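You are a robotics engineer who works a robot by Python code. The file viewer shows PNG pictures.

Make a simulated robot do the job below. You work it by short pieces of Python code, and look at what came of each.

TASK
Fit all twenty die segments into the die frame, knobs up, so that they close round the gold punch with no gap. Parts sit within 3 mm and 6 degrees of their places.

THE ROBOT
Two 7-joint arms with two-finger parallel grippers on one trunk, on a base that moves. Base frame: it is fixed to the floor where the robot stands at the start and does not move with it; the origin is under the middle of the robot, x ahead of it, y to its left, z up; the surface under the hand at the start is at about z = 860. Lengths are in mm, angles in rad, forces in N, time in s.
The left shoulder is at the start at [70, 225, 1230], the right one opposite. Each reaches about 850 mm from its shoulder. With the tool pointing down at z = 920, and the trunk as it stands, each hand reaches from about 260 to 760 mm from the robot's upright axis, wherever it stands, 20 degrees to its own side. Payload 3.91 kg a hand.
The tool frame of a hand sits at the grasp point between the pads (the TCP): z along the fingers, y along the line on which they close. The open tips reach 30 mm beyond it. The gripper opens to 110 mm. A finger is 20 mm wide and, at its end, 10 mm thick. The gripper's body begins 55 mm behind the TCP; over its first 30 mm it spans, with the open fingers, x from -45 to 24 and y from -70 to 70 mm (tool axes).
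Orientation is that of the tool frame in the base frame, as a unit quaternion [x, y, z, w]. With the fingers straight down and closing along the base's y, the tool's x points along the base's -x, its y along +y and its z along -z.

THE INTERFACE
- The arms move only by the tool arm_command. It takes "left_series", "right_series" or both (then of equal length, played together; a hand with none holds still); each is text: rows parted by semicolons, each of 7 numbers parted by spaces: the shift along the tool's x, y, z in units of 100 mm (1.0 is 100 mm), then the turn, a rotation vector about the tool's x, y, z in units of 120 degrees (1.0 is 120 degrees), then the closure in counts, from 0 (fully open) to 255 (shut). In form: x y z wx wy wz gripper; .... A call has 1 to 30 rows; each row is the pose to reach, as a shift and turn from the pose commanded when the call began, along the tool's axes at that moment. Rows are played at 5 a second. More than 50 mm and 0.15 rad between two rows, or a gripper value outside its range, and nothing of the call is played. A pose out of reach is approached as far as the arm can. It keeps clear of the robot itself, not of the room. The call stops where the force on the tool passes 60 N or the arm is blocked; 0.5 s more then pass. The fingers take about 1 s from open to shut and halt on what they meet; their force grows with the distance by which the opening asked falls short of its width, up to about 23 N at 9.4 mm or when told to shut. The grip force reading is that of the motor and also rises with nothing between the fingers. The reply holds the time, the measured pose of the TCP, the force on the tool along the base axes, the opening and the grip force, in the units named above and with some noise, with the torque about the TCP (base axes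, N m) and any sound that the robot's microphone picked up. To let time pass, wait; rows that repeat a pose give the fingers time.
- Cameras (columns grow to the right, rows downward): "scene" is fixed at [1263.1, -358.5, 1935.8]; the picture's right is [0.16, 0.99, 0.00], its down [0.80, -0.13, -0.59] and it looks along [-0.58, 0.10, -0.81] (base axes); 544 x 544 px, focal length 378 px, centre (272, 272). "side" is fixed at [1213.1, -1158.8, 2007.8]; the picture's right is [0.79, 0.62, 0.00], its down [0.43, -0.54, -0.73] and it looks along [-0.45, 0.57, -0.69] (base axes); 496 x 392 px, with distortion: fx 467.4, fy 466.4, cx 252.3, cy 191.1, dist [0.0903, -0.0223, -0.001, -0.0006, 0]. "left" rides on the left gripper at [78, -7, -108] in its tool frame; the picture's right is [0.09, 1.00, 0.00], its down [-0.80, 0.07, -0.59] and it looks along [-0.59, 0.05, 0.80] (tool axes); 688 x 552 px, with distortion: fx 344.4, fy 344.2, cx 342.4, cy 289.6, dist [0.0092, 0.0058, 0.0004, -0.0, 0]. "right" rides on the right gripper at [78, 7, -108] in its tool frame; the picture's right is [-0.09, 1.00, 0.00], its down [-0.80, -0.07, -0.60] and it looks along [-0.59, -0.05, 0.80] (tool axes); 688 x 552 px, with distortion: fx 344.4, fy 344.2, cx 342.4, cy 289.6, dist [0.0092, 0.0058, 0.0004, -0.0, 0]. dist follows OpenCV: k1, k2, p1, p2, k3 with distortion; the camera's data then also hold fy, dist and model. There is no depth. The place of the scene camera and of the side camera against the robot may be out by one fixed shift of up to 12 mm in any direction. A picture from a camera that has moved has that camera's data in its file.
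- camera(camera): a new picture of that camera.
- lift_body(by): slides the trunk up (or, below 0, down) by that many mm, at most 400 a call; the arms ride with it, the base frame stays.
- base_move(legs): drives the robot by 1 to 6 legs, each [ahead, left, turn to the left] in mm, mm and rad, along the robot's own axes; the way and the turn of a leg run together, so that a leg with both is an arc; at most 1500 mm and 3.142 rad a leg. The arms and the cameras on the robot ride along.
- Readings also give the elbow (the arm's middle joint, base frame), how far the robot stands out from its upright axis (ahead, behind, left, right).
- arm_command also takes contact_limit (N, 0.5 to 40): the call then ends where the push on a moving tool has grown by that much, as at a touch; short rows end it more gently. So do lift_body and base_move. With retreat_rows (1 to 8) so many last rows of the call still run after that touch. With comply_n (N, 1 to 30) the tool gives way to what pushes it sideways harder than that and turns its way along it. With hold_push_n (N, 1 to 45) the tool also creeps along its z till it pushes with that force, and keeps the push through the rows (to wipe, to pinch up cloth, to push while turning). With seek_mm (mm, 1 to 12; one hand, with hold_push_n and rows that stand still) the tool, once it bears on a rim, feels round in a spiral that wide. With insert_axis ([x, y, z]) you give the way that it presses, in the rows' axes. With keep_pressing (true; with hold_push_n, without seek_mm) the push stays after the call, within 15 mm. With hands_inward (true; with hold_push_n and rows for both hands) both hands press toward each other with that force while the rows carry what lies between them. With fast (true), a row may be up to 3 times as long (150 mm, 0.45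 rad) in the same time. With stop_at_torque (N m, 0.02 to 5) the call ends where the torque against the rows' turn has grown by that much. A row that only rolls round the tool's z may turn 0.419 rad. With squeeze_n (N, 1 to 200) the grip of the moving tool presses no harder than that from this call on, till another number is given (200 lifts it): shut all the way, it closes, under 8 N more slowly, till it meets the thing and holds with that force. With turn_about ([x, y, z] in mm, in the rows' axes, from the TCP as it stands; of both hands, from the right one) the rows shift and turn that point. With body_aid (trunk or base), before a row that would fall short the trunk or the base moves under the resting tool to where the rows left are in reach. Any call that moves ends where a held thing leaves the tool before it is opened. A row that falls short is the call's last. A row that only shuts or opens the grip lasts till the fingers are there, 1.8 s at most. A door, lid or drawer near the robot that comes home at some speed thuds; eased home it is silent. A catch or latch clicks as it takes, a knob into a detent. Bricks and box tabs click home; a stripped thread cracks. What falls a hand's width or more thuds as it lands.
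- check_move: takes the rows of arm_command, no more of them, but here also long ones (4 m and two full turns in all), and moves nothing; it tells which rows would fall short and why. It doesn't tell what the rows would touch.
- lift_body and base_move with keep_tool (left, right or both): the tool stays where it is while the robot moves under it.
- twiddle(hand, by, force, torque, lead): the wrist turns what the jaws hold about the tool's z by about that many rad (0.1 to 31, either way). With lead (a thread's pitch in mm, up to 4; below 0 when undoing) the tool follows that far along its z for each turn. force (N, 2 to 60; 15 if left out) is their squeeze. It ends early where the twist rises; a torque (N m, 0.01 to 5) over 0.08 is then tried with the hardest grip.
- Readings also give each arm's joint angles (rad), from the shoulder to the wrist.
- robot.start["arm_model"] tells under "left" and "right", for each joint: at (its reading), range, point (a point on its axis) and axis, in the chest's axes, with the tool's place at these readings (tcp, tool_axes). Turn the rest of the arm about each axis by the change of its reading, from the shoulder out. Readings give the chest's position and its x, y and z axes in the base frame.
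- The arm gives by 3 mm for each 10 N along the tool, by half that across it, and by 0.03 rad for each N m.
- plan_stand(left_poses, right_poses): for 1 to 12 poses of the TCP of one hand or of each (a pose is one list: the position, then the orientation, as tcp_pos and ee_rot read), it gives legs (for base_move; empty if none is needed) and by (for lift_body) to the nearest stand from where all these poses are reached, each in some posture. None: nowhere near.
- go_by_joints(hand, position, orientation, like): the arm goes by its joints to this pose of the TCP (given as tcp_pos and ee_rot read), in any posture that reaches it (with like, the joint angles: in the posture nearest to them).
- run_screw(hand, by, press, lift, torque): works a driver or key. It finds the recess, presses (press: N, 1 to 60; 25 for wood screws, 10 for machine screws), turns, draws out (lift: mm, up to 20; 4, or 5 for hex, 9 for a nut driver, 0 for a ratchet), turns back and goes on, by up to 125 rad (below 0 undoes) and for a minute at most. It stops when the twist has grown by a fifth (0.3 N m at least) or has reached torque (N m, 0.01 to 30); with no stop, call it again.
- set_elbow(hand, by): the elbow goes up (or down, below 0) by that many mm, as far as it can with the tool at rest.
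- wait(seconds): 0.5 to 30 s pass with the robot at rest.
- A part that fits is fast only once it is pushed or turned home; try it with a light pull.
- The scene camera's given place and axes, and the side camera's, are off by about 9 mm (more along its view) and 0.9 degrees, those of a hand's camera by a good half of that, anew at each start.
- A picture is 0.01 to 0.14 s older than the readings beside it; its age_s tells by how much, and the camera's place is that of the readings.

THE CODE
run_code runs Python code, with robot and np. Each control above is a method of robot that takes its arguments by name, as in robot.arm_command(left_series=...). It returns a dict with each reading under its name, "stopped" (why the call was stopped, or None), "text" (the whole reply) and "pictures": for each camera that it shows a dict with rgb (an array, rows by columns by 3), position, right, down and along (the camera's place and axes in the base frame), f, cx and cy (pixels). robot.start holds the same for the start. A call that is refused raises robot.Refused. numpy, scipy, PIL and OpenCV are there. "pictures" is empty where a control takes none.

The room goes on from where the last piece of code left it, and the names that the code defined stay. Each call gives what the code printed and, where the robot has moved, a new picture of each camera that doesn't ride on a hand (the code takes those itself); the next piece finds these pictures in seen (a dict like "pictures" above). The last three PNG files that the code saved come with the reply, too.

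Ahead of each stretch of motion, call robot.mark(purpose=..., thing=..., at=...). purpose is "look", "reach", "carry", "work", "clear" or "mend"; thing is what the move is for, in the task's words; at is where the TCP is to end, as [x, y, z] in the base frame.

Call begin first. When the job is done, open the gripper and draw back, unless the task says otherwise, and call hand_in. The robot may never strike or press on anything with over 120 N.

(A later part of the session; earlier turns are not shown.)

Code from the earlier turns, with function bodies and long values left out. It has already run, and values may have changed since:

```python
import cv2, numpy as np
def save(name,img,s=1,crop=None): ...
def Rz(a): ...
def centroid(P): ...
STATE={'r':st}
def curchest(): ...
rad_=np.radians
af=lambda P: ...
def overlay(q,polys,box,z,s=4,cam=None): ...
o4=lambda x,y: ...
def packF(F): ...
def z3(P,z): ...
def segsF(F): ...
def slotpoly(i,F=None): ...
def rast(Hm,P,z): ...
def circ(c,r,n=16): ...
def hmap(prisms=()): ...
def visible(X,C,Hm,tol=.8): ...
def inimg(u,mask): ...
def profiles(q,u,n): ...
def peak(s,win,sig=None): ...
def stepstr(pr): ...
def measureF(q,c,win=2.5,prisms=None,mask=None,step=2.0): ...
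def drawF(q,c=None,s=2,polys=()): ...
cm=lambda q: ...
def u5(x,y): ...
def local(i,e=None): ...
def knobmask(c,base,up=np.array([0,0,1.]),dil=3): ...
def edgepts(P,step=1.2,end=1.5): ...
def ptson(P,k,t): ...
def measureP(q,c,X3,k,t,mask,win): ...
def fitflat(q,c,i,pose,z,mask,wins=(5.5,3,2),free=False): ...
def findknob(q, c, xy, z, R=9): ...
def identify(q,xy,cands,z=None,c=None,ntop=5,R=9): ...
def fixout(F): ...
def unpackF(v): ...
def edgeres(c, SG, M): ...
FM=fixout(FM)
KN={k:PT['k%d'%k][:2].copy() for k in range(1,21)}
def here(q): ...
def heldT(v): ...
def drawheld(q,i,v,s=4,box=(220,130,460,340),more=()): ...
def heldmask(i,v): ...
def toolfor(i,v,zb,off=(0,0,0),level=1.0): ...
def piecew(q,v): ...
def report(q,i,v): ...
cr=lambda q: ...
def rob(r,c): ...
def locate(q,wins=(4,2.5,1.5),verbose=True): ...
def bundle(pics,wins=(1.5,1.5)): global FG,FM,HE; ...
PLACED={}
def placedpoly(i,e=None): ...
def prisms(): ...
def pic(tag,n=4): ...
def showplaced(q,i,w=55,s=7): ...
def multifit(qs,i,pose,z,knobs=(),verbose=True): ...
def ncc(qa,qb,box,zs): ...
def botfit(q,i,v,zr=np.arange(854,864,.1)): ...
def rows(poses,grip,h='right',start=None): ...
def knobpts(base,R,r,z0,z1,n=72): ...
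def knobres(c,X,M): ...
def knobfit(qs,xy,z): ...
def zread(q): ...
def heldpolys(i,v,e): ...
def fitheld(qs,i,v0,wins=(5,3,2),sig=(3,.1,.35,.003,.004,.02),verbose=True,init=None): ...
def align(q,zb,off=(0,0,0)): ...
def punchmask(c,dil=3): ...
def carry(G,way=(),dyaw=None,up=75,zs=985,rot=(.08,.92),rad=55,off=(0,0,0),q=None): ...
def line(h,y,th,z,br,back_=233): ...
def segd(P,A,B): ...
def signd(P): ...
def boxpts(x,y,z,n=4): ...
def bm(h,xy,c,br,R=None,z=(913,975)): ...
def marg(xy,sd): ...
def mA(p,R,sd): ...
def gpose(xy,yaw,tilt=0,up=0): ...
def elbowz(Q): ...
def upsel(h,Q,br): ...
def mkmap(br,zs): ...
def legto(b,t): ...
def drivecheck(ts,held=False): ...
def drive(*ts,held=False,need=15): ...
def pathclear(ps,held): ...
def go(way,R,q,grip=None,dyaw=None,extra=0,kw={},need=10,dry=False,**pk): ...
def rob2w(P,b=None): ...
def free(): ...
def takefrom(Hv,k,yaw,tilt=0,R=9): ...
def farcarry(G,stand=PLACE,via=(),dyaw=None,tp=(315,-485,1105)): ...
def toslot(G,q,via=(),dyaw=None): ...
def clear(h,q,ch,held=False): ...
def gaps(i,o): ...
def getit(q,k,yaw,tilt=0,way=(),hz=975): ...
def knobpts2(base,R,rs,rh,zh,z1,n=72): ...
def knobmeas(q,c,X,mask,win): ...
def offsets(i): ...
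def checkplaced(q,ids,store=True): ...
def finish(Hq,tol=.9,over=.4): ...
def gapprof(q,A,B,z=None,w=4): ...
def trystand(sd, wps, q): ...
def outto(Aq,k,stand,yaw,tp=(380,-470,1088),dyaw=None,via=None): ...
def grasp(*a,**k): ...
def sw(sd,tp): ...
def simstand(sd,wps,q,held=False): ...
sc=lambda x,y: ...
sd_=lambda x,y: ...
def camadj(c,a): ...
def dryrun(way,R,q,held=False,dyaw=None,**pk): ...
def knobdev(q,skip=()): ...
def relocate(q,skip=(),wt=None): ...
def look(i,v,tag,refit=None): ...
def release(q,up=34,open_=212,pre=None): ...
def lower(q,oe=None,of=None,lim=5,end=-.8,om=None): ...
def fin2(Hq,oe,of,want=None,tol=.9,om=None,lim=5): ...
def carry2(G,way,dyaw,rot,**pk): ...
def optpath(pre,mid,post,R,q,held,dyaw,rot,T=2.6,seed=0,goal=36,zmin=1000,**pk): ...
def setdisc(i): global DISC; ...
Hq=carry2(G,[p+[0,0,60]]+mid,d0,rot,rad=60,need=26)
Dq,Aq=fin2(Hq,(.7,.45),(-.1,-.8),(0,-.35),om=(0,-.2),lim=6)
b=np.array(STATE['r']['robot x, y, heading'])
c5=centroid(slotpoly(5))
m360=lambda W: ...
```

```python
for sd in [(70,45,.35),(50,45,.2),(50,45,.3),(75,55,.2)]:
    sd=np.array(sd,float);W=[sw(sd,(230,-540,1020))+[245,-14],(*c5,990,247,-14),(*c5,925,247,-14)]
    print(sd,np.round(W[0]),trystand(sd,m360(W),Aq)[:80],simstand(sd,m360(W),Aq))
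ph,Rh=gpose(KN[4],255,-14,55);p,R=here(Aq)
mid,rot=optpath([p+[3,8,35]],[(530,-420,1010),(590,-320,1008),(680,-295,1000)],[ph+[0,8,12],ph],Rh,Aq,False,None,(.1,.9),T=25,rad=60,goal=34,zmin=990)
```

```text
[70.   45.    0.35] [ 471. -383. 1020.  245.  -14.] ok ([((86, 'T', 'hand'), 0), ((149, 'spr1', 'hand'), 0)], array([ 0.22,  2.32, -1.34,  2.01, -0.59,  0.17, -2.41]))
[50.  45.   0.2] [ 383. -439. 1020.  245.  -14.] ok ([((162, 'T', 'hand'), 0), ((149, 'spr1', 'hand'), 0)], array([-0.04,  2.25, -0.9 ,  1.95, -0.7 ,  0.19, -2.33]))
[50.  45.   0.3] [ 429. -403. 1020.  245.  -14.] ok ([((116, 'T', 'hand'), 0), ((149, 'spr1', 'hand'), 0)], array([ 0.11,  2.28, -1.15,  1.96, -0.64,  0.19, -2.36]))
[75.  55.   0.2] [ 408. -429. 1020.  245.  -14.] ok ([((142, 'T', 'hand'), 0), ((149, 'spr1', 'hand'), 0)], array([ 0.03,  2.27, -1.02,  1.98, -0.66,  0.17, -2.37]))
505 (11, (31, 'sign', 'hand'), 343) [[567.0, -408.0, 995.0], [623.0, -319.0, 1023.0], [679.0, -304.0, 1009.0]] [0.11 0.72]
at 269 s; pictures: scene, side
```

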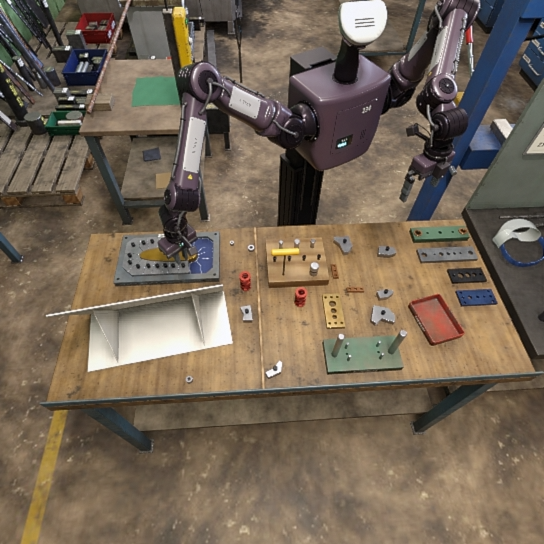

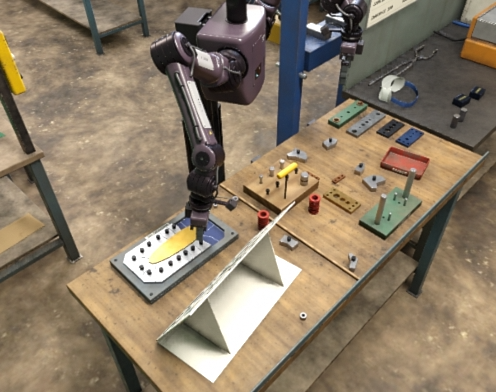

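```python
robot.mark(purpose='reach',thing='die segment',at=gpose(KN[4],255,-14)[0].round(1).tolist())
r=go([p+[3,8,35]]+mid+[ph+[0,8,12],ph],Rh,Aq,grip=186,rad=60,rot=rot,need=24)
if r is not None:
    Hv=pic('hover4');print(clear('right',STATE['r']['right_joint angles'],curchest()));G=takefrom(Hv,4,255,-14)
    if G is not None: save('a.png',drawheld(G,5,G['v']));setdisc(5)
```

```text
rows 11 clear (31, 'sign', 'hand') q7 end -2.06
t 271.9 stop None p [ 698.  -331.9  971.4] yaw -104.6 tilt -14.0 F [0.6, -0.3, -0.8] gap 29.8 0.1 q [-0.5   2.27 -0.13  1.69 -1.    0.4  -2.12] el [ 470. -327. 1392.]
(30, 'sign', 'hand', 939)
knob [ 696.  -335.2] [(5, 8, 0.1, 3.4), (8, 96, 0.91, 1.5), (8, 104, 0.95, 2.1), (8, 276, 1.02, 1.6), (5, 189, 1.13, 1.6)] inset 0.17 err 0.10 vis 0.90 knob local [ 0.1 -0.1]
rows 5 clear (33, 'sign', 'hand') q7 end -2.07
t 273.6 stop None p [ 698.7 -330.7  916.2] yaw -105.3 tilt -14.0 F [0.1, 1.0, 1.2] gap 12.2 23.5 q [-0.68  2.23 -0.07  1.64 -0.91  0.33 -2.07] el [ 491. -322. 1361.]
prior [ 2.69 -0.2  37.92] [  0.    13.98 113.47]
held xyz [ 1.69 -0.16 37.88] rx ry th [  0.05  13.99 113.63] ins [0.06] n [113, 17, 22] err [0.2] knob near/far px [(nan, 0.09)]
at 274 s; pictures: scene, side, a.png
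```

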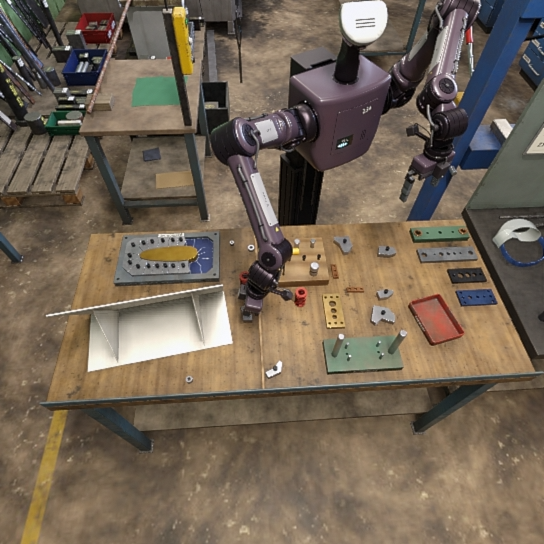

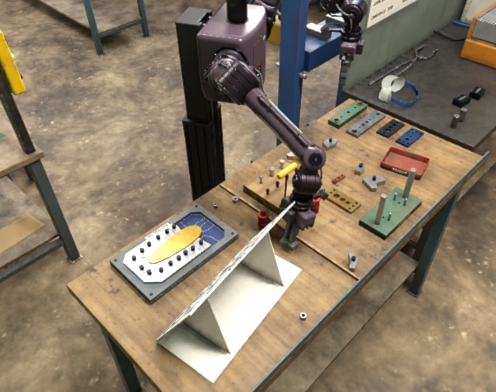

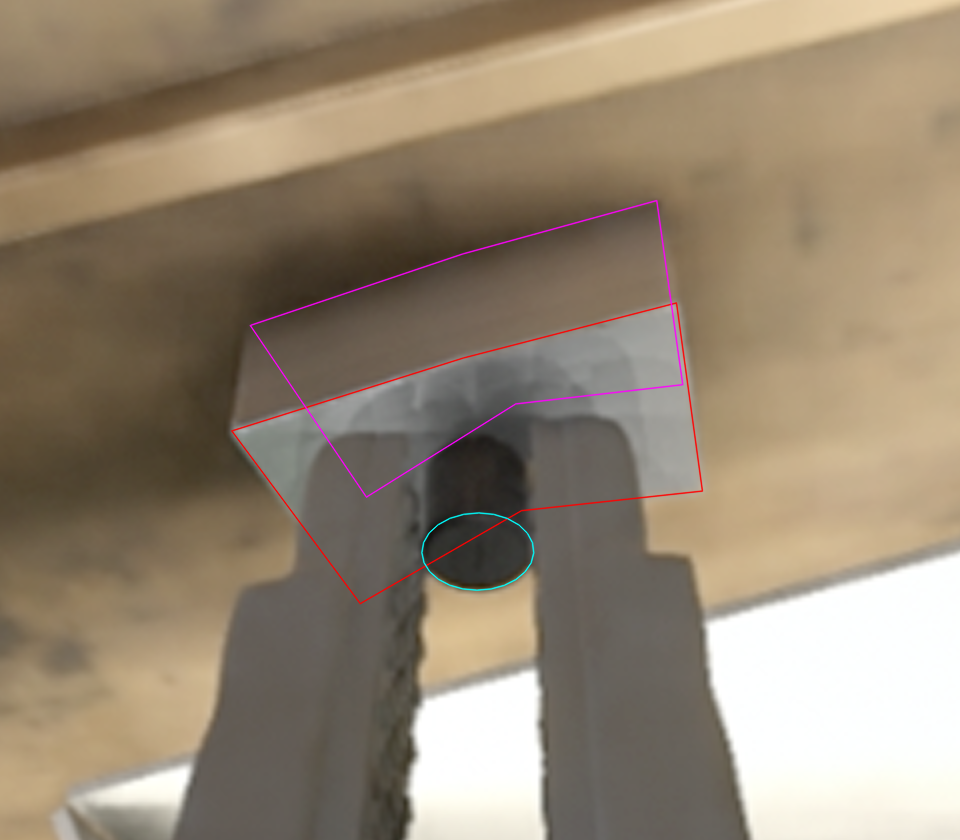

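```python
p,R=here(G);w=rob2w((225,-540,1012));print(w);R1=Rz(rad_(2))@R
mid,rot=optpath([p+[0,3,55]],[(675,-305,1012),(610,-325,1022)],[w],R1,G,True,rad_(2),(.1,.9),T=15,rad=60,goal=33,zmin=1000)
robot.mark(purpose='carry',thing='die segment',at=toolfor(5,G['v'],FM['Z'][0])[0].round(1).tolist())
r=go([p+[0,3,55]]+mid+[w],R1,G,rot=rot,rad=60,need=24)
if r is not None:
    pic('lifted',1);q=drive((55,45,.22),held=True,need=24)
    if q is not None:
        Hq=carry(G,way=[],up=0,zs=990,rot=(0,.85),rad=50,q=q)
        if Hq is not None: save('a.png',drawheld(Hq,5,Hq['v']));checkplaced(Hq,[4,3],store=False);offsets(5)
```

```text
[ 545.37763938 -381.73448312 1012.        ]
285 (8, (33, 'T', 'hand'), 245) [[686.0, -301.0, 1000.0], [606.0, -326.0, 1038.0]] [0.14 0.98]
rows 8 clear (33, 'sign', 'hand') q7 end -2.26
t 275.7 stop None p [ 544.8 -382.5 1012.3] yaw -103.1 tilt -13.9 F [0.0, 0.2, -1.7] gap 12.2 22.6 q [ 0.32  2.36 -0.79  2.19 -1.05  0.26 -2.27] el [ 315. -374. 1430.]
drive clearance {'left': (202, 'screen', 'elbow', 1171), 'right': (45, 'spr1', 'held', 952)} edge 237
t 277.3 stop None p [ 390.  -431.8 1013.1] yaw -112.6 tilt -13.9 F [0.3, -0.3, -1.7] gap 12.2 23.2 q [ 0.32  2.36 -0.79  2.18 -1.05  0.26 -2.27] el [ 169. -388. 1430.]
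[53.3, 44.0, 0.213]
rows 4 clear (153, 'T', 'hand') q7 end -2.41
t 278.6 stop None p [ 389.2 -492.3  959.5] yaw -113.6 tilt -14.2 F [-0.3, -0.3, -1.8] gap 12.2 22.9 q [ 0.25  2.24 -0.95  1.99 -0.93  0.18 -2.4 ] el [ 192. -408. 1404.]
frame d [ 0.68 -0.42 -0.48] [ 0.7  0.9 -0.8] sd [0.06 0.06 0.08] n [92, 70, 158, 39, 126] err 0.26
knobs {}
held xyz [ 1.72 -0.14 37.86] rx ry th [  0.08  14.   113.55] ins [0.07 0.1 ] n [113, 18, 22] err [0.21, 0.25] knob near/far px [(nan, 0.06), (nan, 0.08)]
held xyz [ 1.71 -0.14 37.9 ] rx ry th [  0.03  13.99 113.5 ] ins [0.1] n [109, 58, 22] err [0.25] knob near/far px [(nan, 0.05)]
off top [1.15 1.48] bottom [1.09 1.45] zb 902.33 rot [-0.08  0.16 -0.06]
entry [-0.49  0.7 ] 0.16 {4: 1.56, 'rim': 0.45, 'punch': 1.48}
final [-0.11 -0.03] 0.02 {4: 1.01, 'rim': 0.94, 'punch': 0.94}
at 279 s; pictures: scene, side, a.png
```

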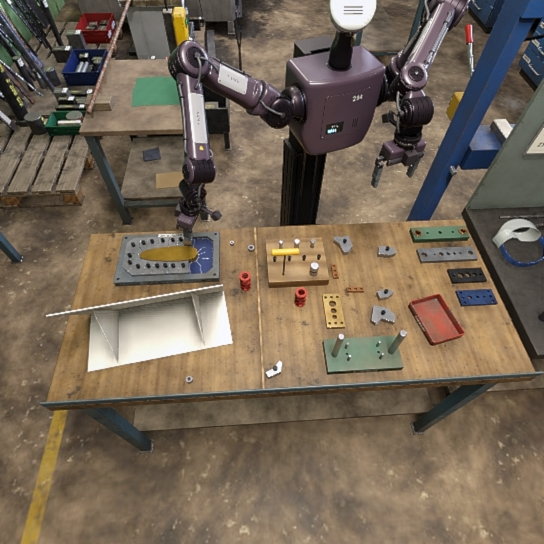

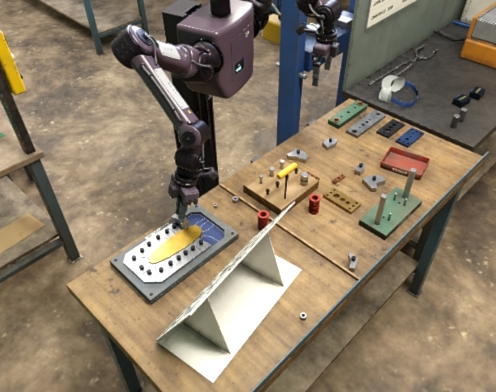

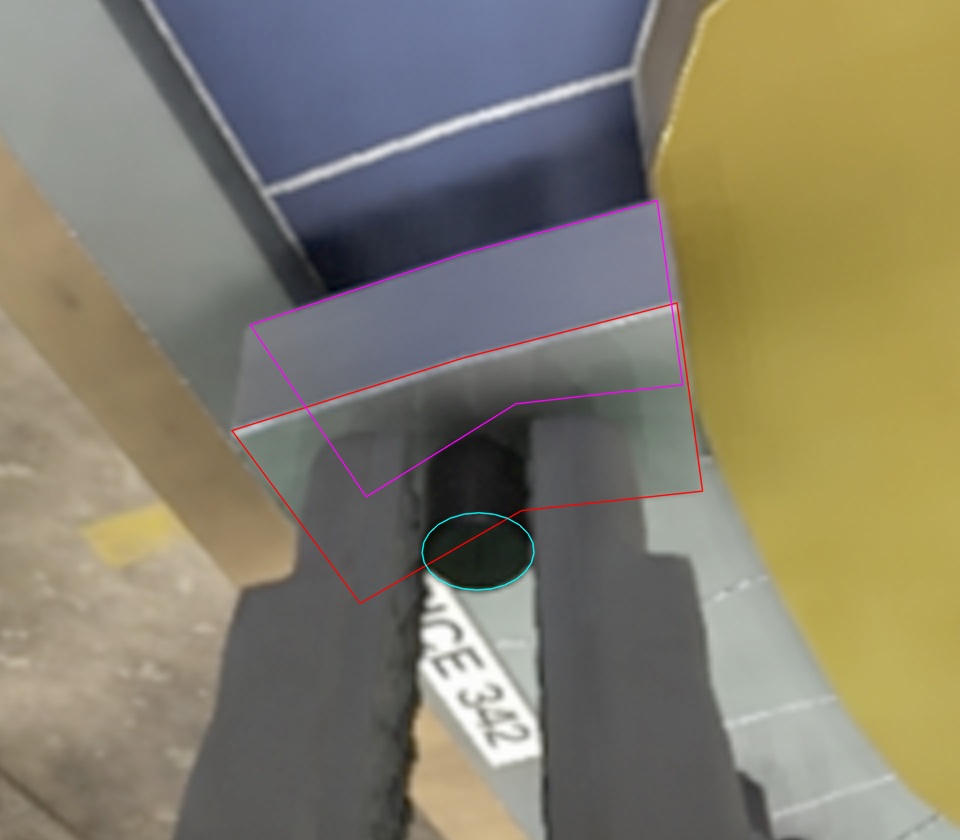

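```python
Dq,Aq=fin2(Hq,(-.5,.8),(-.1,-.5),(-.1,-.3),om=(-.1,.1),lim=6)
```

```text
t 281.0 stop None p [ 390.  -495.3  928.5] yaw -113.6 tilt -14.2 F [-0.9, -0.2, 1.0] gap 12.2 22.9 q [ 0.22  2.16 -0.98  1.96 -0.89  0.12 -2.39] el [ 206. -416. 1386.]
frame d [ 0.62 -0.26 -1.13] [ 2.4  1.6 -1.4] sd [0.04 0.05 0.06] n [79, 63, 109, 31, 90] err 0.28
knobs {}
off top [-0.01 -0.36] bottom [-0.06 -0.38] zb 870.96 rot [-0.05  0.15 -0.09]
if on the floor: off [-0.01 -0.37] dz 0.00 True
t 283.4 stop None p [ 390.1 -494.9  961. ] yaw -113.7 tilt -14.2 F [0.0, -0.7, -0.3] gap 18.2 0.0 q [ 0.25  2.25 -0.96  1.99 -0.92  0.19 -2.4 ] el [ 192. -407. 1402.]
frame d [ 0.35 -0.11 -0.3 ] [ 1.1  0.8 -0.6] sd [0.06 0.07 0.08] n [64, 63, 180, 31, 143] err 0.28
knobs {}
placed 5 knob [ 0.08 -0.57] n 41 e 0.14 | outline [ 0.03 -0.59] turn -0.24 err 0.11 vis 0.70 -> [ 0.01 -0.44]
placed 4 knob [ 0.2  -0.32] n 24 e 0.09 | outline [ 0.07 -0.31] turn -0.62 err 0.28 vis 0.41 -> [ 0.1  -0.12]
seam 5 (-0.32, -2.43, 0.28, 10, [-0.17, 0.98]) (-0.34, -2.47, 0.26, 24, [0.36, 0.93])
at 283 s; pictures: scene, side, a.png
```

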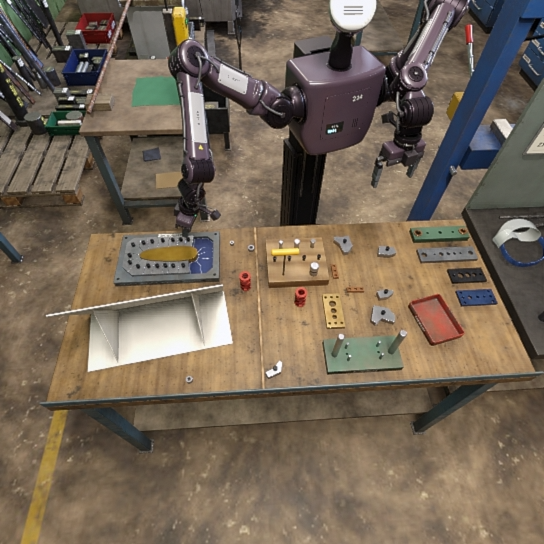

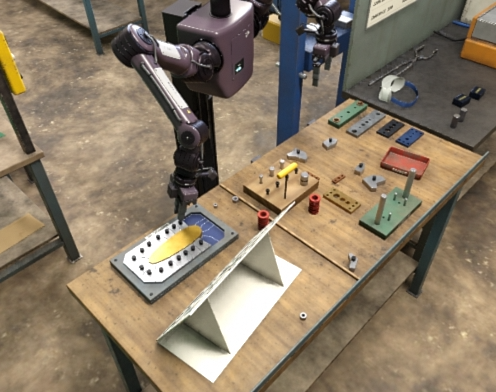

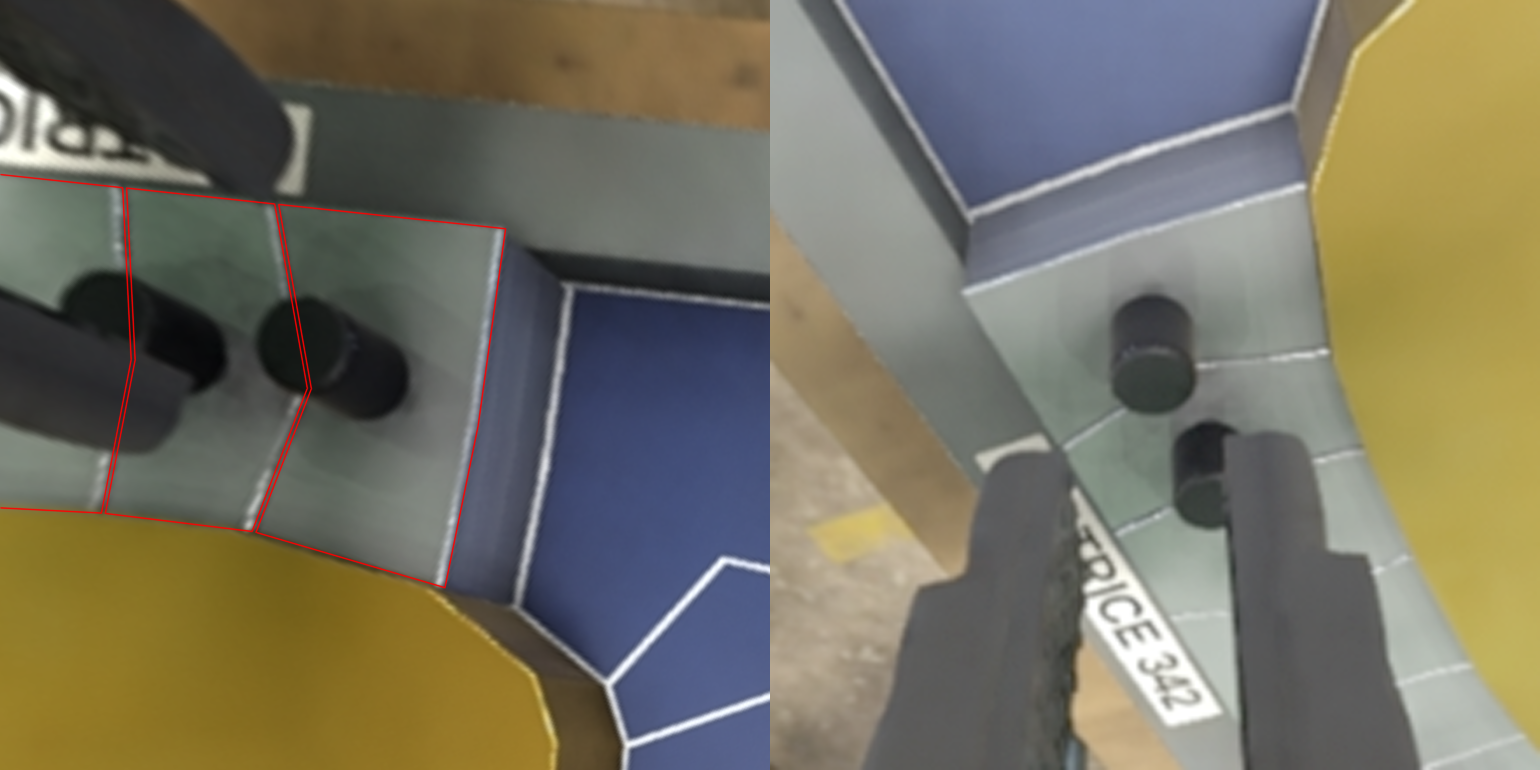

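```python
PLACED[4][:2]=(.12,-.3)
for sd in [(70,45,.85),(70,45,1.0),(60,45,.92)]:
  for yaw in (210,225,240):
    sd=np.array(sd,float);W=[sw(sd,(380,-470,1088))+[246+np.degrees(sd[2]-.21)-40],(*KN[18],990,yaw),(*KN[18],913,yaw)]
    print(sd,yaw,np.round(W[0]),trystand(sd,m360(W),Aq)[:60],simstand(sd,m360(W),Aq))
```

```text
[70.   45.    0.85] 210 [ 674.   20. 1088.  243.] ok ([((77, 'post2', 'hand'), 0), ((31, 'post2', 'hand'), 0)], array([-0.96,  2.2 ,  0.32,  1.39, -0.9 ,  0.46, -0.86]))
[70.   45.    0.85] 225 [ 674.   20. 1088.  243.] ok ([((65, 'post2', 'hand'), 0), ((33, 'post2', 'hand'), 0)], array([-0.95,  2.21,  0.3 ,  1.39, -0.88,  0.48, -1.11]))
[70.   45.    0.85] 240 [ 674.   20. 1088.  243.] ok ([((58, 'post2', 'hand'), 0), ((38, 'post2', 'hand'), 0)], array([-0.94,  2.22,  0.27,  1.4 , -0.85,  0.49, -1.35]))
[70. 45.  1.] 210 [ 671.  111. 1088.  251.] ok ([((77, 'post2', 'hand'), 0), ((31, 'post2', 'hand'), 0)], array([-0.64,  1.95,  0.08,  1.46, -1.01,  0.36, -0.96]))
[70. 45.  1.] 225 [ 671.  111. 1088.  251.] ok ([((65, 'post2', 'hand'), 0), ((33, 'post2', 'hand'), 0)], array([-0.64,  1.96,  0.06,  1.46, -0.99,  0.37, -1.21]))
[70. 45.  1.] 240 [ 671.  111. 1088.  251.] ok ([((58, 'post2', 'hand'), 0), ((38, 'post2', 'hand'), 0)], array([-0.63,  1.98,  0.03,  1.47, -0.96,  0.39, -1.46]))
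[60.   45.    0.92] 210 [ 664.   63. 1088.  247.] ok ([((77, 'post2', 'hand'), 0), ((31, 'post2', 'hand'), 0)], array([-0.88,  2.1 ,  0.24,  1.38, -0.92,  0.45, -0.91]))
[60.   45.    0.92] 225 [ 664.   63. 1088.  247.] ok ([((65, 'post2', 'hand'), 0), ((33, 'post2', 'hand'), 0)], array([-0.87,  2.12,  0.21,  1.39, -0.9 ,  0.46, -1.16]))
[60.   45.    0.92] 240 [ 664.   63. 1088.  247.] ok ([((58, 'post2', 'hand'), 0), ((38, 'post2', 'hand'), 0)], array([-0.86,  2.13,  0.19,  1.39, -0.88,  0.47, -1.4 ]))
at 283 s; pictures: scene, side
```

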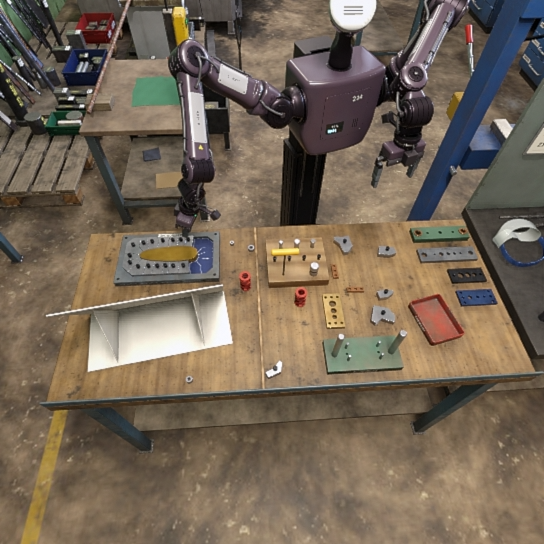

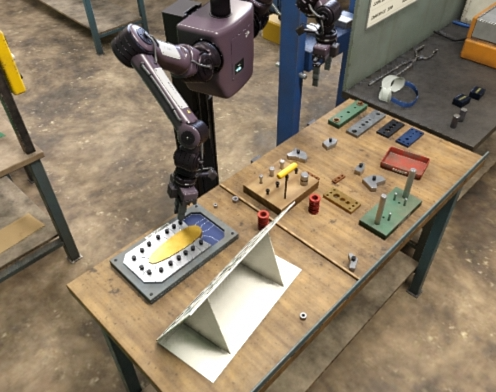

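```python
q=outto(Aq,18,(62,45,.88),230,tp=(410,-470,1088))
if q is not None:
    G=getit(q,18,230)
    if G is not None: save('a.png',drawheld(G,6,G['v']));setdisc(6)
```

```text
rows 9 clear (62, 'T', 'hand') q7 end -1.49
t 286.2 stop None p [ 550.5 -331.5 1089.2] yaw -151.8 tilt 0.5 F [-0.1, 0.3, 0.2] gap 29.7 0.1 q [-0.1   2.24 -0.05  1.82 -1.2   0.59 -1.47] el [ 258. -380. 1412.]
drive clearance {'left': (98, 'screen', 'hand', 1171), 'right': (28, 'T', 'hand', 1061)} edge 310
t 288.6 stop None p [ 684.9   57.5 1088.7] yaw -113.4 tilt 0.5 F [0.8, 0.7, 0.3] gap 29.8 0.1 q [-0.1   2.24 -0.05  1.82 -1.2   0.59 -1.47] el [ 489. -166. 1415.]
[62.9, 43.2, 0.879]
knob [770.5  81.7] [(6, 343, 0.19, 4.5), (9, 72, 0.75, 3.1), (9, 206, 1.22, 1.2), (6, 215, 1.29, 1.2), (10, 275, 1.31, 1.3)] inset 0.24 err 0.19 vis 0.89 knob local [-0.1 -0.1]
rows 8 clear (34, 'post2', 'hand') q7 end -1.19
t 291.0 stop None p [771.5  80.3 913.7] yaw -129.9 tilt -0.1 F [1.0, -1.6, 1.8] gap 12.4 22.5 q [-0.89  2.21  0.19  1.39 -0.83  0.51 -1.18] el [ 562.  -74. 1330.]
prior [ 0.   -0.2  35.33] [  0.     0.1  112.62]
held xyz [ 0.45 -0.08 35.48] rx ry th [  0.02   0.1  113.18] ins [0.19] n [188, 57, 19] err [0.29] knob near/far px [(nan, 0.03)]
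at 291 s; pictures: scene, side, a.png
```

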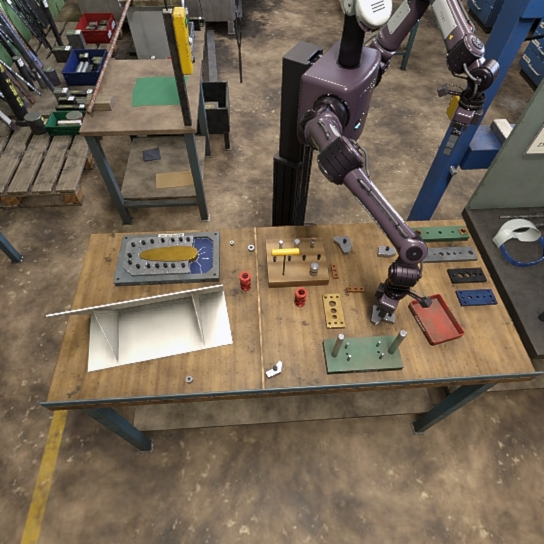

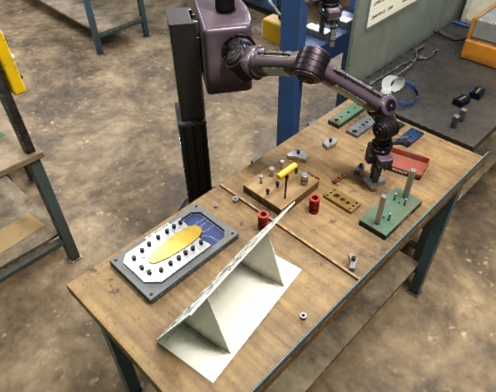

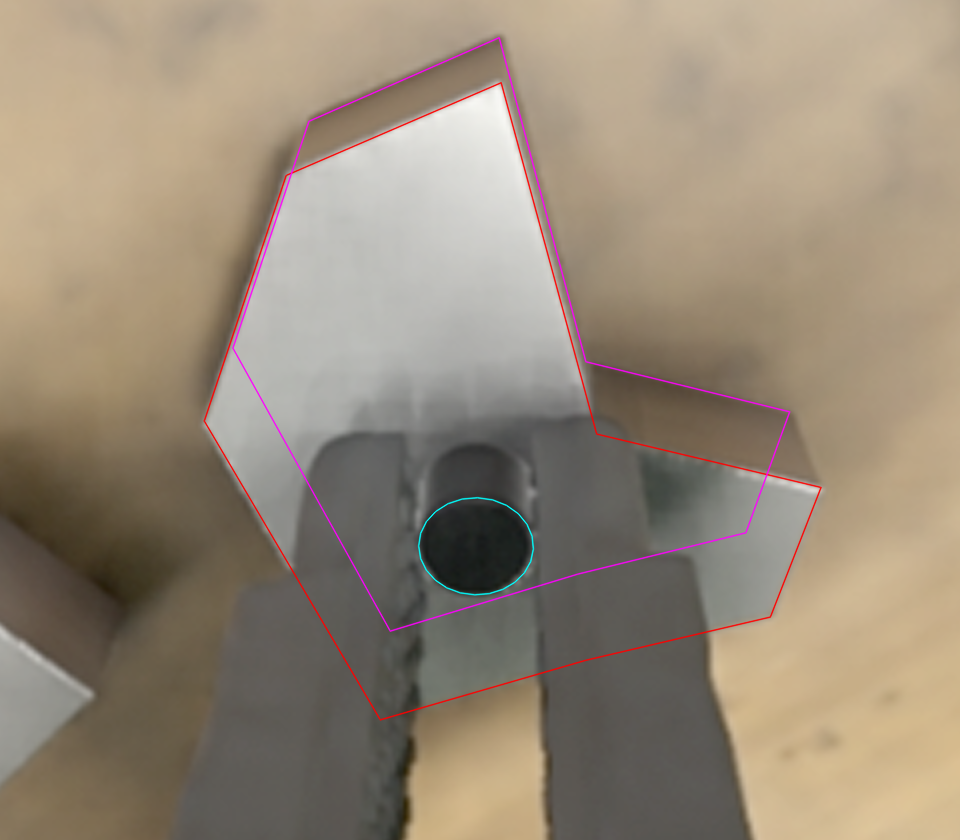

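```python
P2=np.array((58,45,.17))
Hq=farcarry(G,stand=P2,tp=(360,-480,1112))
if Hq is not None: save('a.png',drawheld(Hq,6,Hq['v'])); checkplaced(Hq,[5,4],store=False);offsets(6)
```

```text
rows 8 clear (36, 'post2', 'hand') q7 end -1.71
t 293.1 stop None p [ 661.6   13.  1111.8] yaw -104.2 tilt -0.4 F [-0.8, -0.8, -5.5] gap 12.3 23.0 q [ 0.15  2.28 -0.23  1.92 -1.26  0.63 -1.7 ] el [ 452. -195. 1424.]
drive clearance {'left': (98, 'screen', 'hand', 1170), 'right': (25, 'T', 'held', 1058)} edge 308
t 295.2 stop None p [ 492.1 -365.  1112.4] yaw -144.5 tilt -0.0 F [-0.4, -0.7, -4.9] gap 12.3 22.9 q [ 0.15  2.28 -0.23  1.92 -1.26  0.63 -1.7 ] el [ 200. -390. 1421.]
[57.5, 41.8, 0.177]
rows 7 clear (114, 'T', 'held') q7 end -2.46
t 297.6 stop None p [ 396.1 -457.   957.5] yaw -113.3 tilt 0.0 F [-0.6, 0.3, -4.9] gap 12.3 22.8 q [ 0.41  2.21 -1.01  2.01 -0.88  0.33 -2.44] el [ 153. -418. 1388.]
frame d [ 0.16  0.31 -0.65] [ 2.9  1.  -0. ] sd [0.07 0.08 0.11] n [77, 53, 54, 65, 143] err 0.47
knobs {}
held xyz [ 0.52 -0.06 35.3 ] rx ry th [  0.01   0.02 113.23] ins [0.22 0.15] n [188, 57, 19] err [0.29, 0.3] knob near/far px [(nan, 0.11), (nan, -0.06)]
held xyz [ 0.54 -0.12 35.21] rx ry th [  0.     0.03 113.21] ins [0.12] n [185, 57, 19] err [0.3] knob near/far px [(nan, 0.05)]
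off top [3.22 0.73] bottom [3.14 0.8 ] zb 901.88 rot [ 0.18  0.23 -0.04]
entry [-0.6   0.88] -0.08 {5: 2.17, 'rim': -0.01, 'punch': 1.86}
final [-0.14 -0.09] -0.03 {5: 1.27, 'rim': 0.91, 'punch': 0.9}
at 298 s; pictures: scene, side, a.png
```

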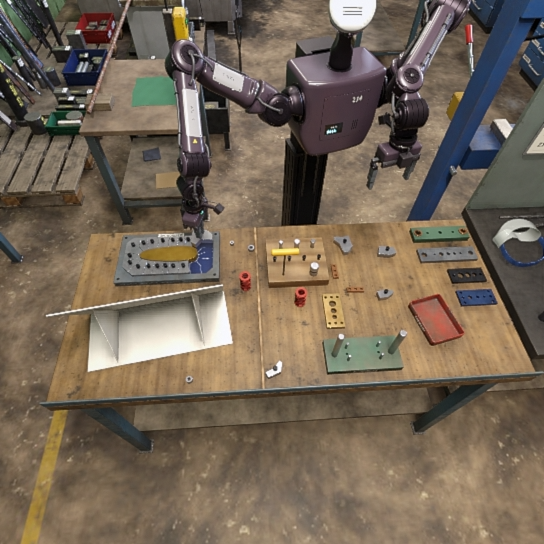

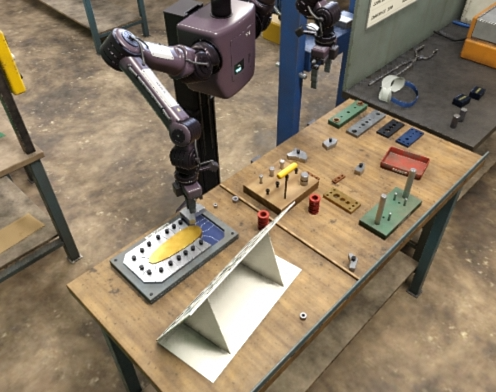

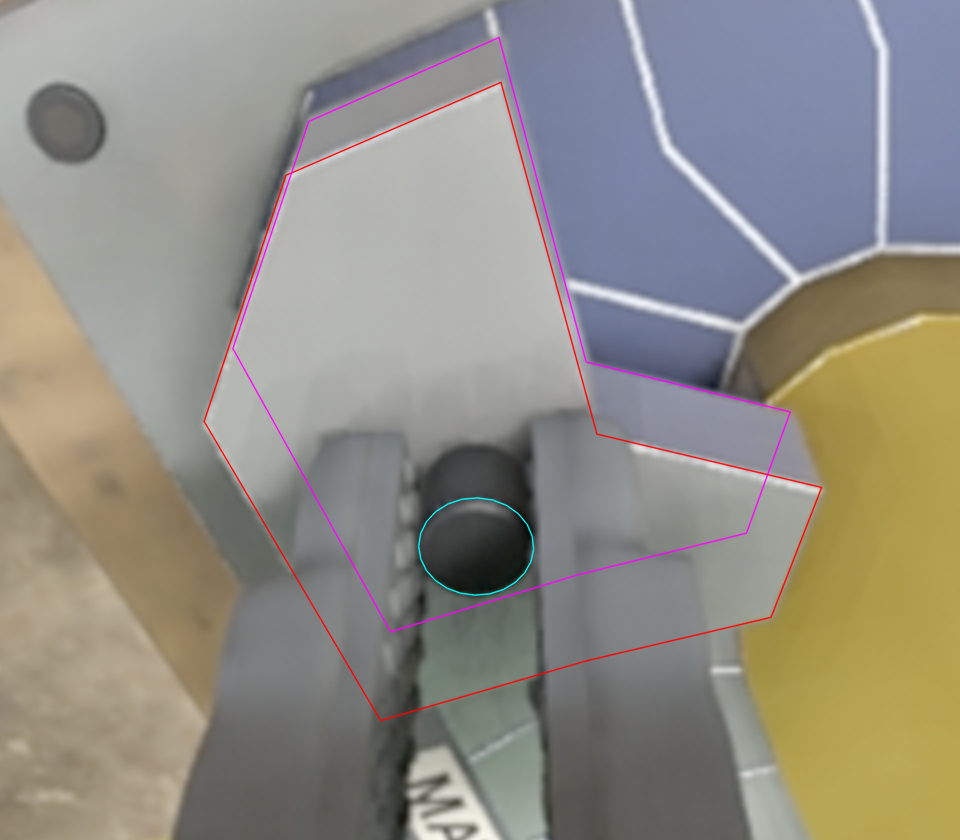

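```python
H2=look(6,Hq['v'],'slot6b'); im=drawF(H2,cm(H2)); save('a.png',im[:760,150:1250])
```

```text
frame d [ 0.16  0.31 -0.64] [ 2.9  1.  -0. ] sd [0.07 0.08 0.11] n [77, 53, 54, 65, 141] err 0.45
knobs {}
off top [3.22 0.74] bottom [3.14 0.8 ] zb 901.90 rot [ 0.18  0.23 -0.04]
at 298 s; pictures: a.png
```

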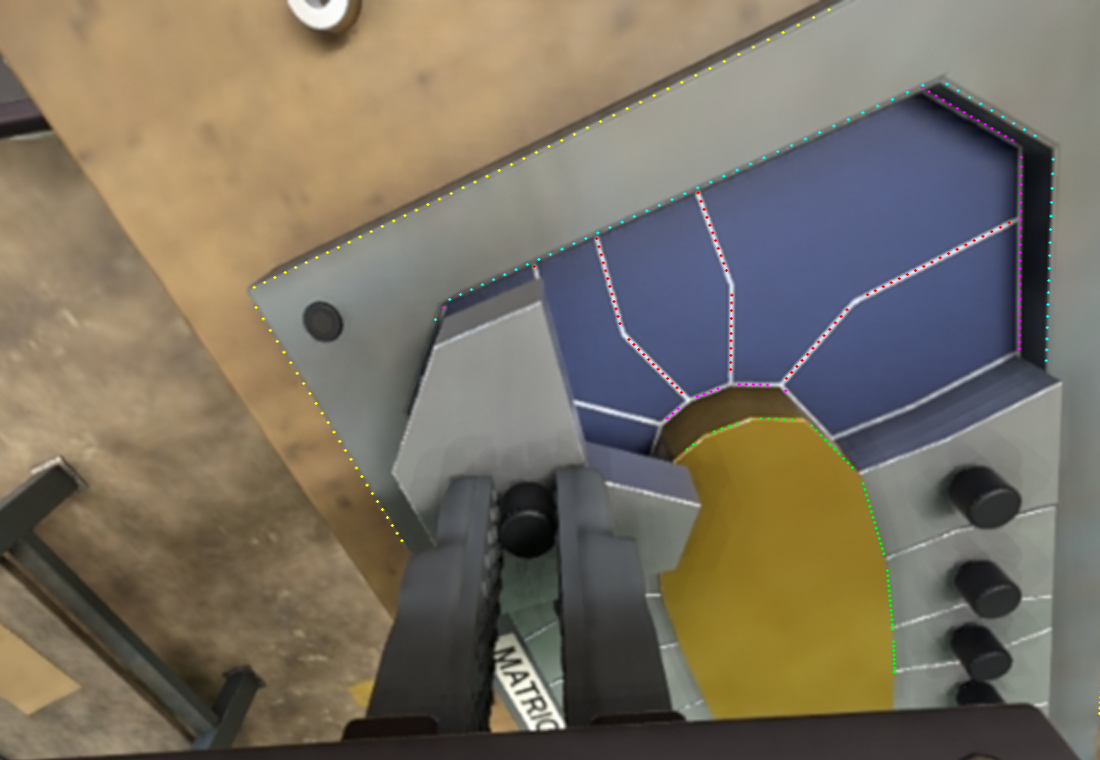

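```python
Dq,Aq=fin2(H2,(-.7,.8),(-.2,-.3),(-.15,-.15),om=(-.2,0),lim=6)
```

```text
t 300.1 stop None p [ 392.6 -457.1  926.1] yaw -113.2 tilt -0.5 F [1.8, -2.4, -4.1] gap 12.3 23.1 q [ 0.39  2.16 -1.07  2.   -0.81  0.25 -2.44] el [ 163. -426. 1373.]
frame d [ 0.39 -0.03 -0.82] [2.7 1.  1.4] sd [0.05 0.06 0.09] n [76, 45, 46, 53, 103] err 0.43
knobs {}
off top [-0.1  -0.22] bottom [-0.05 -0.37] zb 870.78 rot [-0.42 -0.15 -0.04]
if on the floor: off [-0.05 -0.13] dz -0.18 True
t 302.5 stop None p [ 391.8 -457.2  959.1] yaw -113.3 tilt -0.4 F [0.9, 0.9, 0.1] gap 18.5 0.0 q [ 0.41  2.23 -1.03  2.02 -0.86  0.32 -2.45] el [ 152. -414. 1391.]
frame d [ 1.26  0.95 -1.06] [2.5 1.1 1.2] sd [0.07 0.07 0.12] n [76, 37, 75, 54, 147] err 0.36
knobs {}
placed 6 knob [-0.04  0.06] n 44 e 0.14 | outline [0.21 0.09] turn 0.11 err 0.24 vis 0.73 -> [-0.   -0.06]
seam 6 (1.06, -0.12, 0.78, 21, [0.14, 0.99]) None
at 302 s; pictures: scene, side, a.png
```

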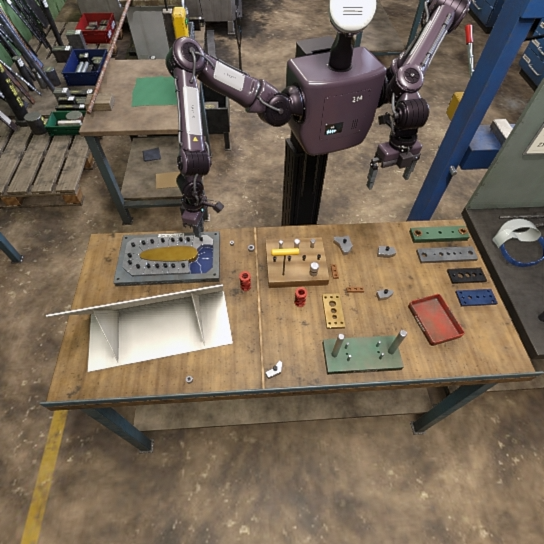

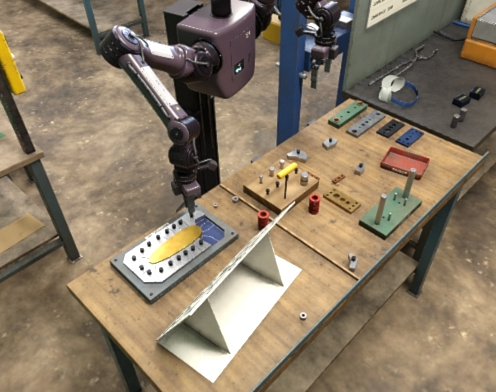

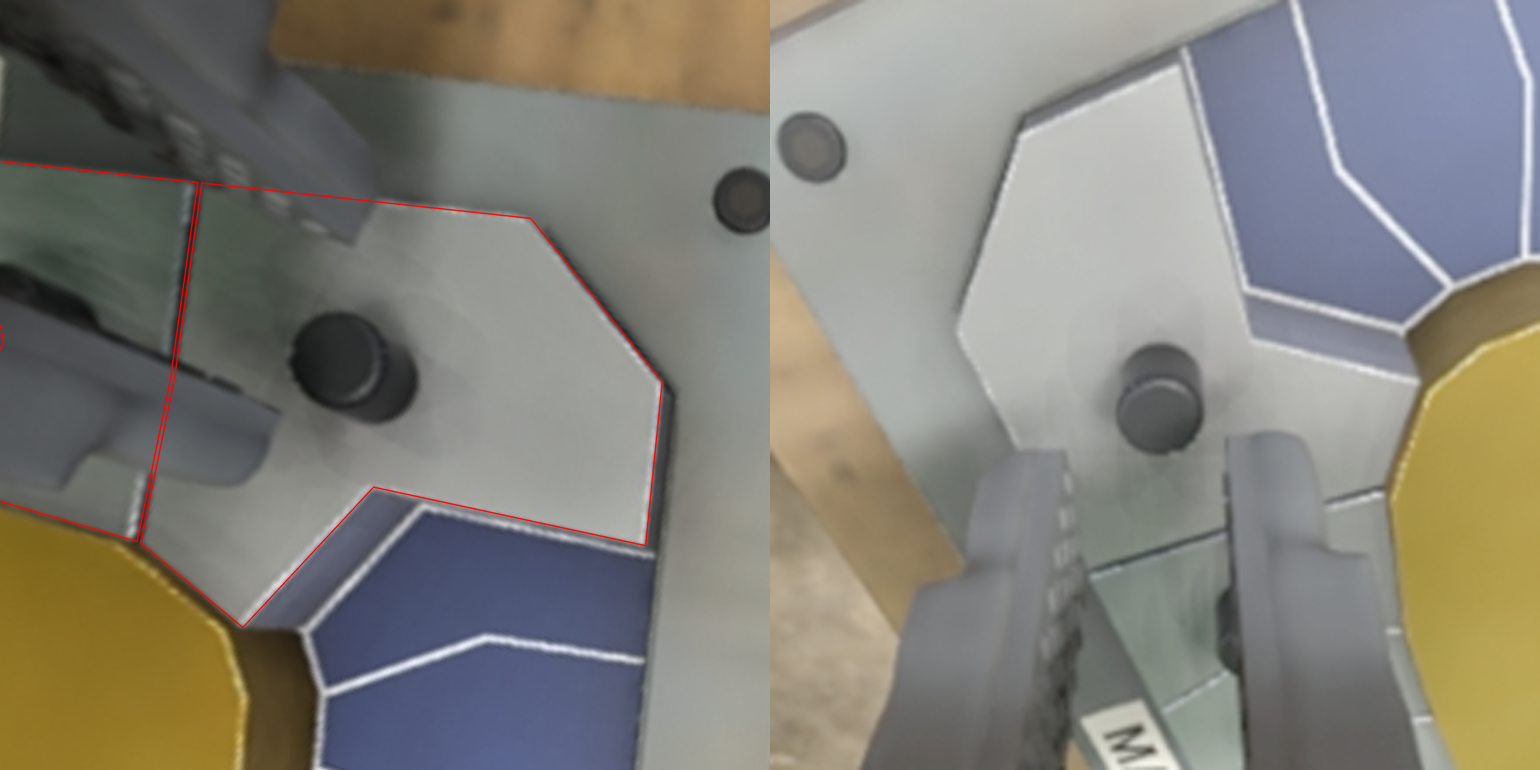

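```python
for sd in [(130,0,.62),(130,0,.7),(120,-20,.7),(130,20,.7)]:
    sd=np.array(sd,float);W=[sw(sd,(420,-470,1088))+[247+np.degrees(sd[2]-.18)-49],(880,-270,1050,207),(*KN[10],990,207),(*KN[10],913,207)]
    print(sd,np.round(W[0]),trystand(sd,m360(W),Aq)[:60],simstand(sd,m360(W),Aq))
print(slotpoly(7).round(1),slotpoly(8).round(1))
def edist(i,P):
    Q=slotpoly(i);A,B=Q,np.roll(Q,-1,0);t=np.clip(((P-A)*(B-A)).sum(1)/((B-A)**2).sum(1),0,1);return np.linalg.norm(A+(B-A)*t[:,None]-P,axis=1).round(1)
print('7 own',edist(7,centroid(slotpoly(7))),'8 own',edist(8,centroid(slotpoly(8))))
```

```text
[130.     0.     0.62] [ 745. -138. 1088.  223.] ok ([((98, 'post1', 'hand'), 0), ((105, 'post1', 'hand'), 0), ((92, 'post1', 'hand'), 0)], array([-1.15,  2.19,  0.13,  0.87, -0.73,  0.83, -1.31]))
[130.    0.    0.7] [ 754.  -89. 1088.  228.] ok ([((82, 'post1', 'hand'), 0), ((105, 'post1', 'hand'), 0), ((92, 'post1', 'hand'), 0)], array([-1.09,  2.04,  0.19,  0.85, -0.9 ,  0.75, -1.48]))
[120.  -20.    0.7] [ 744. -109. 1088.  228.] ok ([((90, 'post1', 'hand'), 0), ((105, 'post1', 'hand'), 0), ((92, 'post1', 'hand'), 0)], array([-1.15,  2.08,  0.22,  0.82, -0.87,  0.78, -1.43]))
[130.   20.    0.7] [ 754.  -69. 1088.  228.] ok ([((76, 'post1', 'hand'), 0), ((105, 'post1', 'hand'), 0), ((92, 'post1', 'hand'), 0)], array([-1.11,  2.02,  0.17,  0.81, -0.88,  0.78, -1.51]))
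[[ 428.6 -476.2]
 [ 408.5 -457.5]
 [ 416.9 -418.5]
 [ 433.6 -420.2]
 [ 429.5 -447. ]
 [ 438.5 -473.2]] [[ 438.5 -473.2]
 [ 429.5 -447. ]
 [ 433.6 -420.2]
 [ 459.1 -422.7]
 [ 459.5 -449.2]
 [ 450.5 -474.4]]
7 own [17.5 12.2 28.   6.3  6.3 29.3] 8 own [15.2 15.  23.8 14.4 15.  28.5]
at 302 s; pictures: scene, side
```

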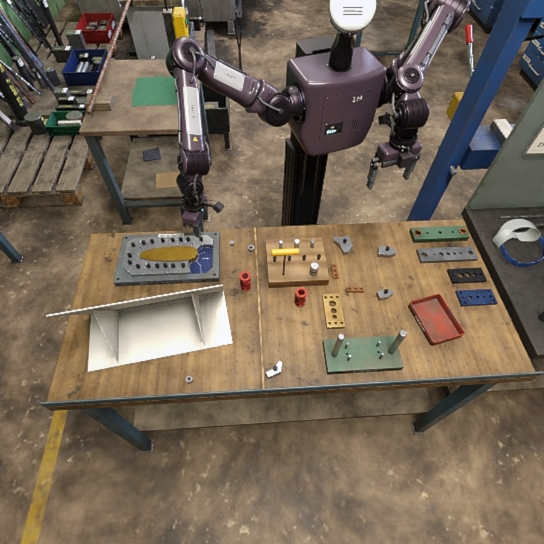

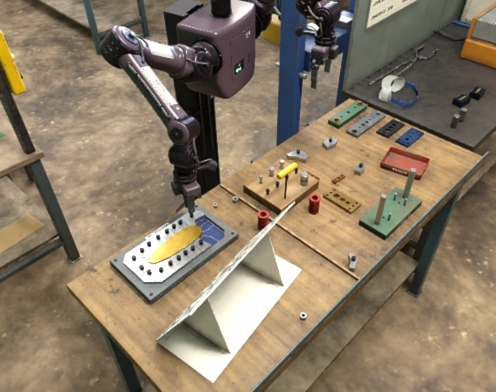

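```python
q=outto(Aq,10,(128,-5,.76),207,tp=(390,-520,1088))
if q is not None:
    G=getit(q,10,207,way=[[850,-225,1065]])
    if G is not None: save('a.png',drawheld(G,7,G['v']));setdisc(7)
```

```text
rows 9 clear (119, 'sign', 'hand') q7 end -1.49
t 304.9 stop None p [ 532.4 -401.5 1087.6] yaw -164.3 tilt -0.2 F [0.8, -0.1, 0.3] gap 32.6 0.0 q [-0.06  2.23 -0.18  1.7  -1.22  0.62 -1.46] el [ 238. -393. 1408.]
drive clearance {'left': (183, 'screen', 'hand', 1171), 'right': (55, 'sign', 'hand', 1060)} edge 238
t 307.0 stop None p [ 771.2 -117.8 1088.4] yaw -131.2 tilt -0.1 F [-0.1, 0.1, 0.3] gap 29.6 0.1 q [-0.06  2.23 -0.18  1.71 -1.22  0.62 -1.46] el [ 517. -267. 1407.]
[130.5, 1.5, 0.758]
knob [ 893.4 -280.4] [(7, 207, 0.16, 3.6), (10, 155, 1.03, 1.2), (8, 27, 1.05, 1.7), (8, 224, 1.12, 1.5), (7, 36, 1.2, 1.1)] inset 0.30 err 0.16 vis 0.84 knob local [-0.2  0.4]
rows 10 clear (85, 'post1', 'hand') q7 end -1.40
t 310.5 stop None p [ 893.1 -281.6  913.3] yaw -152.7 tilt 0.1 F [0.1, -0.3, -0.2] gap 12.2 22.8 q [-0.92  2.   -0.06  0.92 -0.78  0.77 -1.39] el [ 602. -234. 1292.]
prior [ 0.   -0.2  34.88] [ 0.   -0.07 -0.27]
held xyz [-1.35 -0.2  34.7 ] rx ry th [0.04 0.02 0.13] ins [0.12] n [64, 72, 19] err [0.18] knob near/far px [(nan, -0.18)]
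at 311 s; pictures: scene, side, a.png
```

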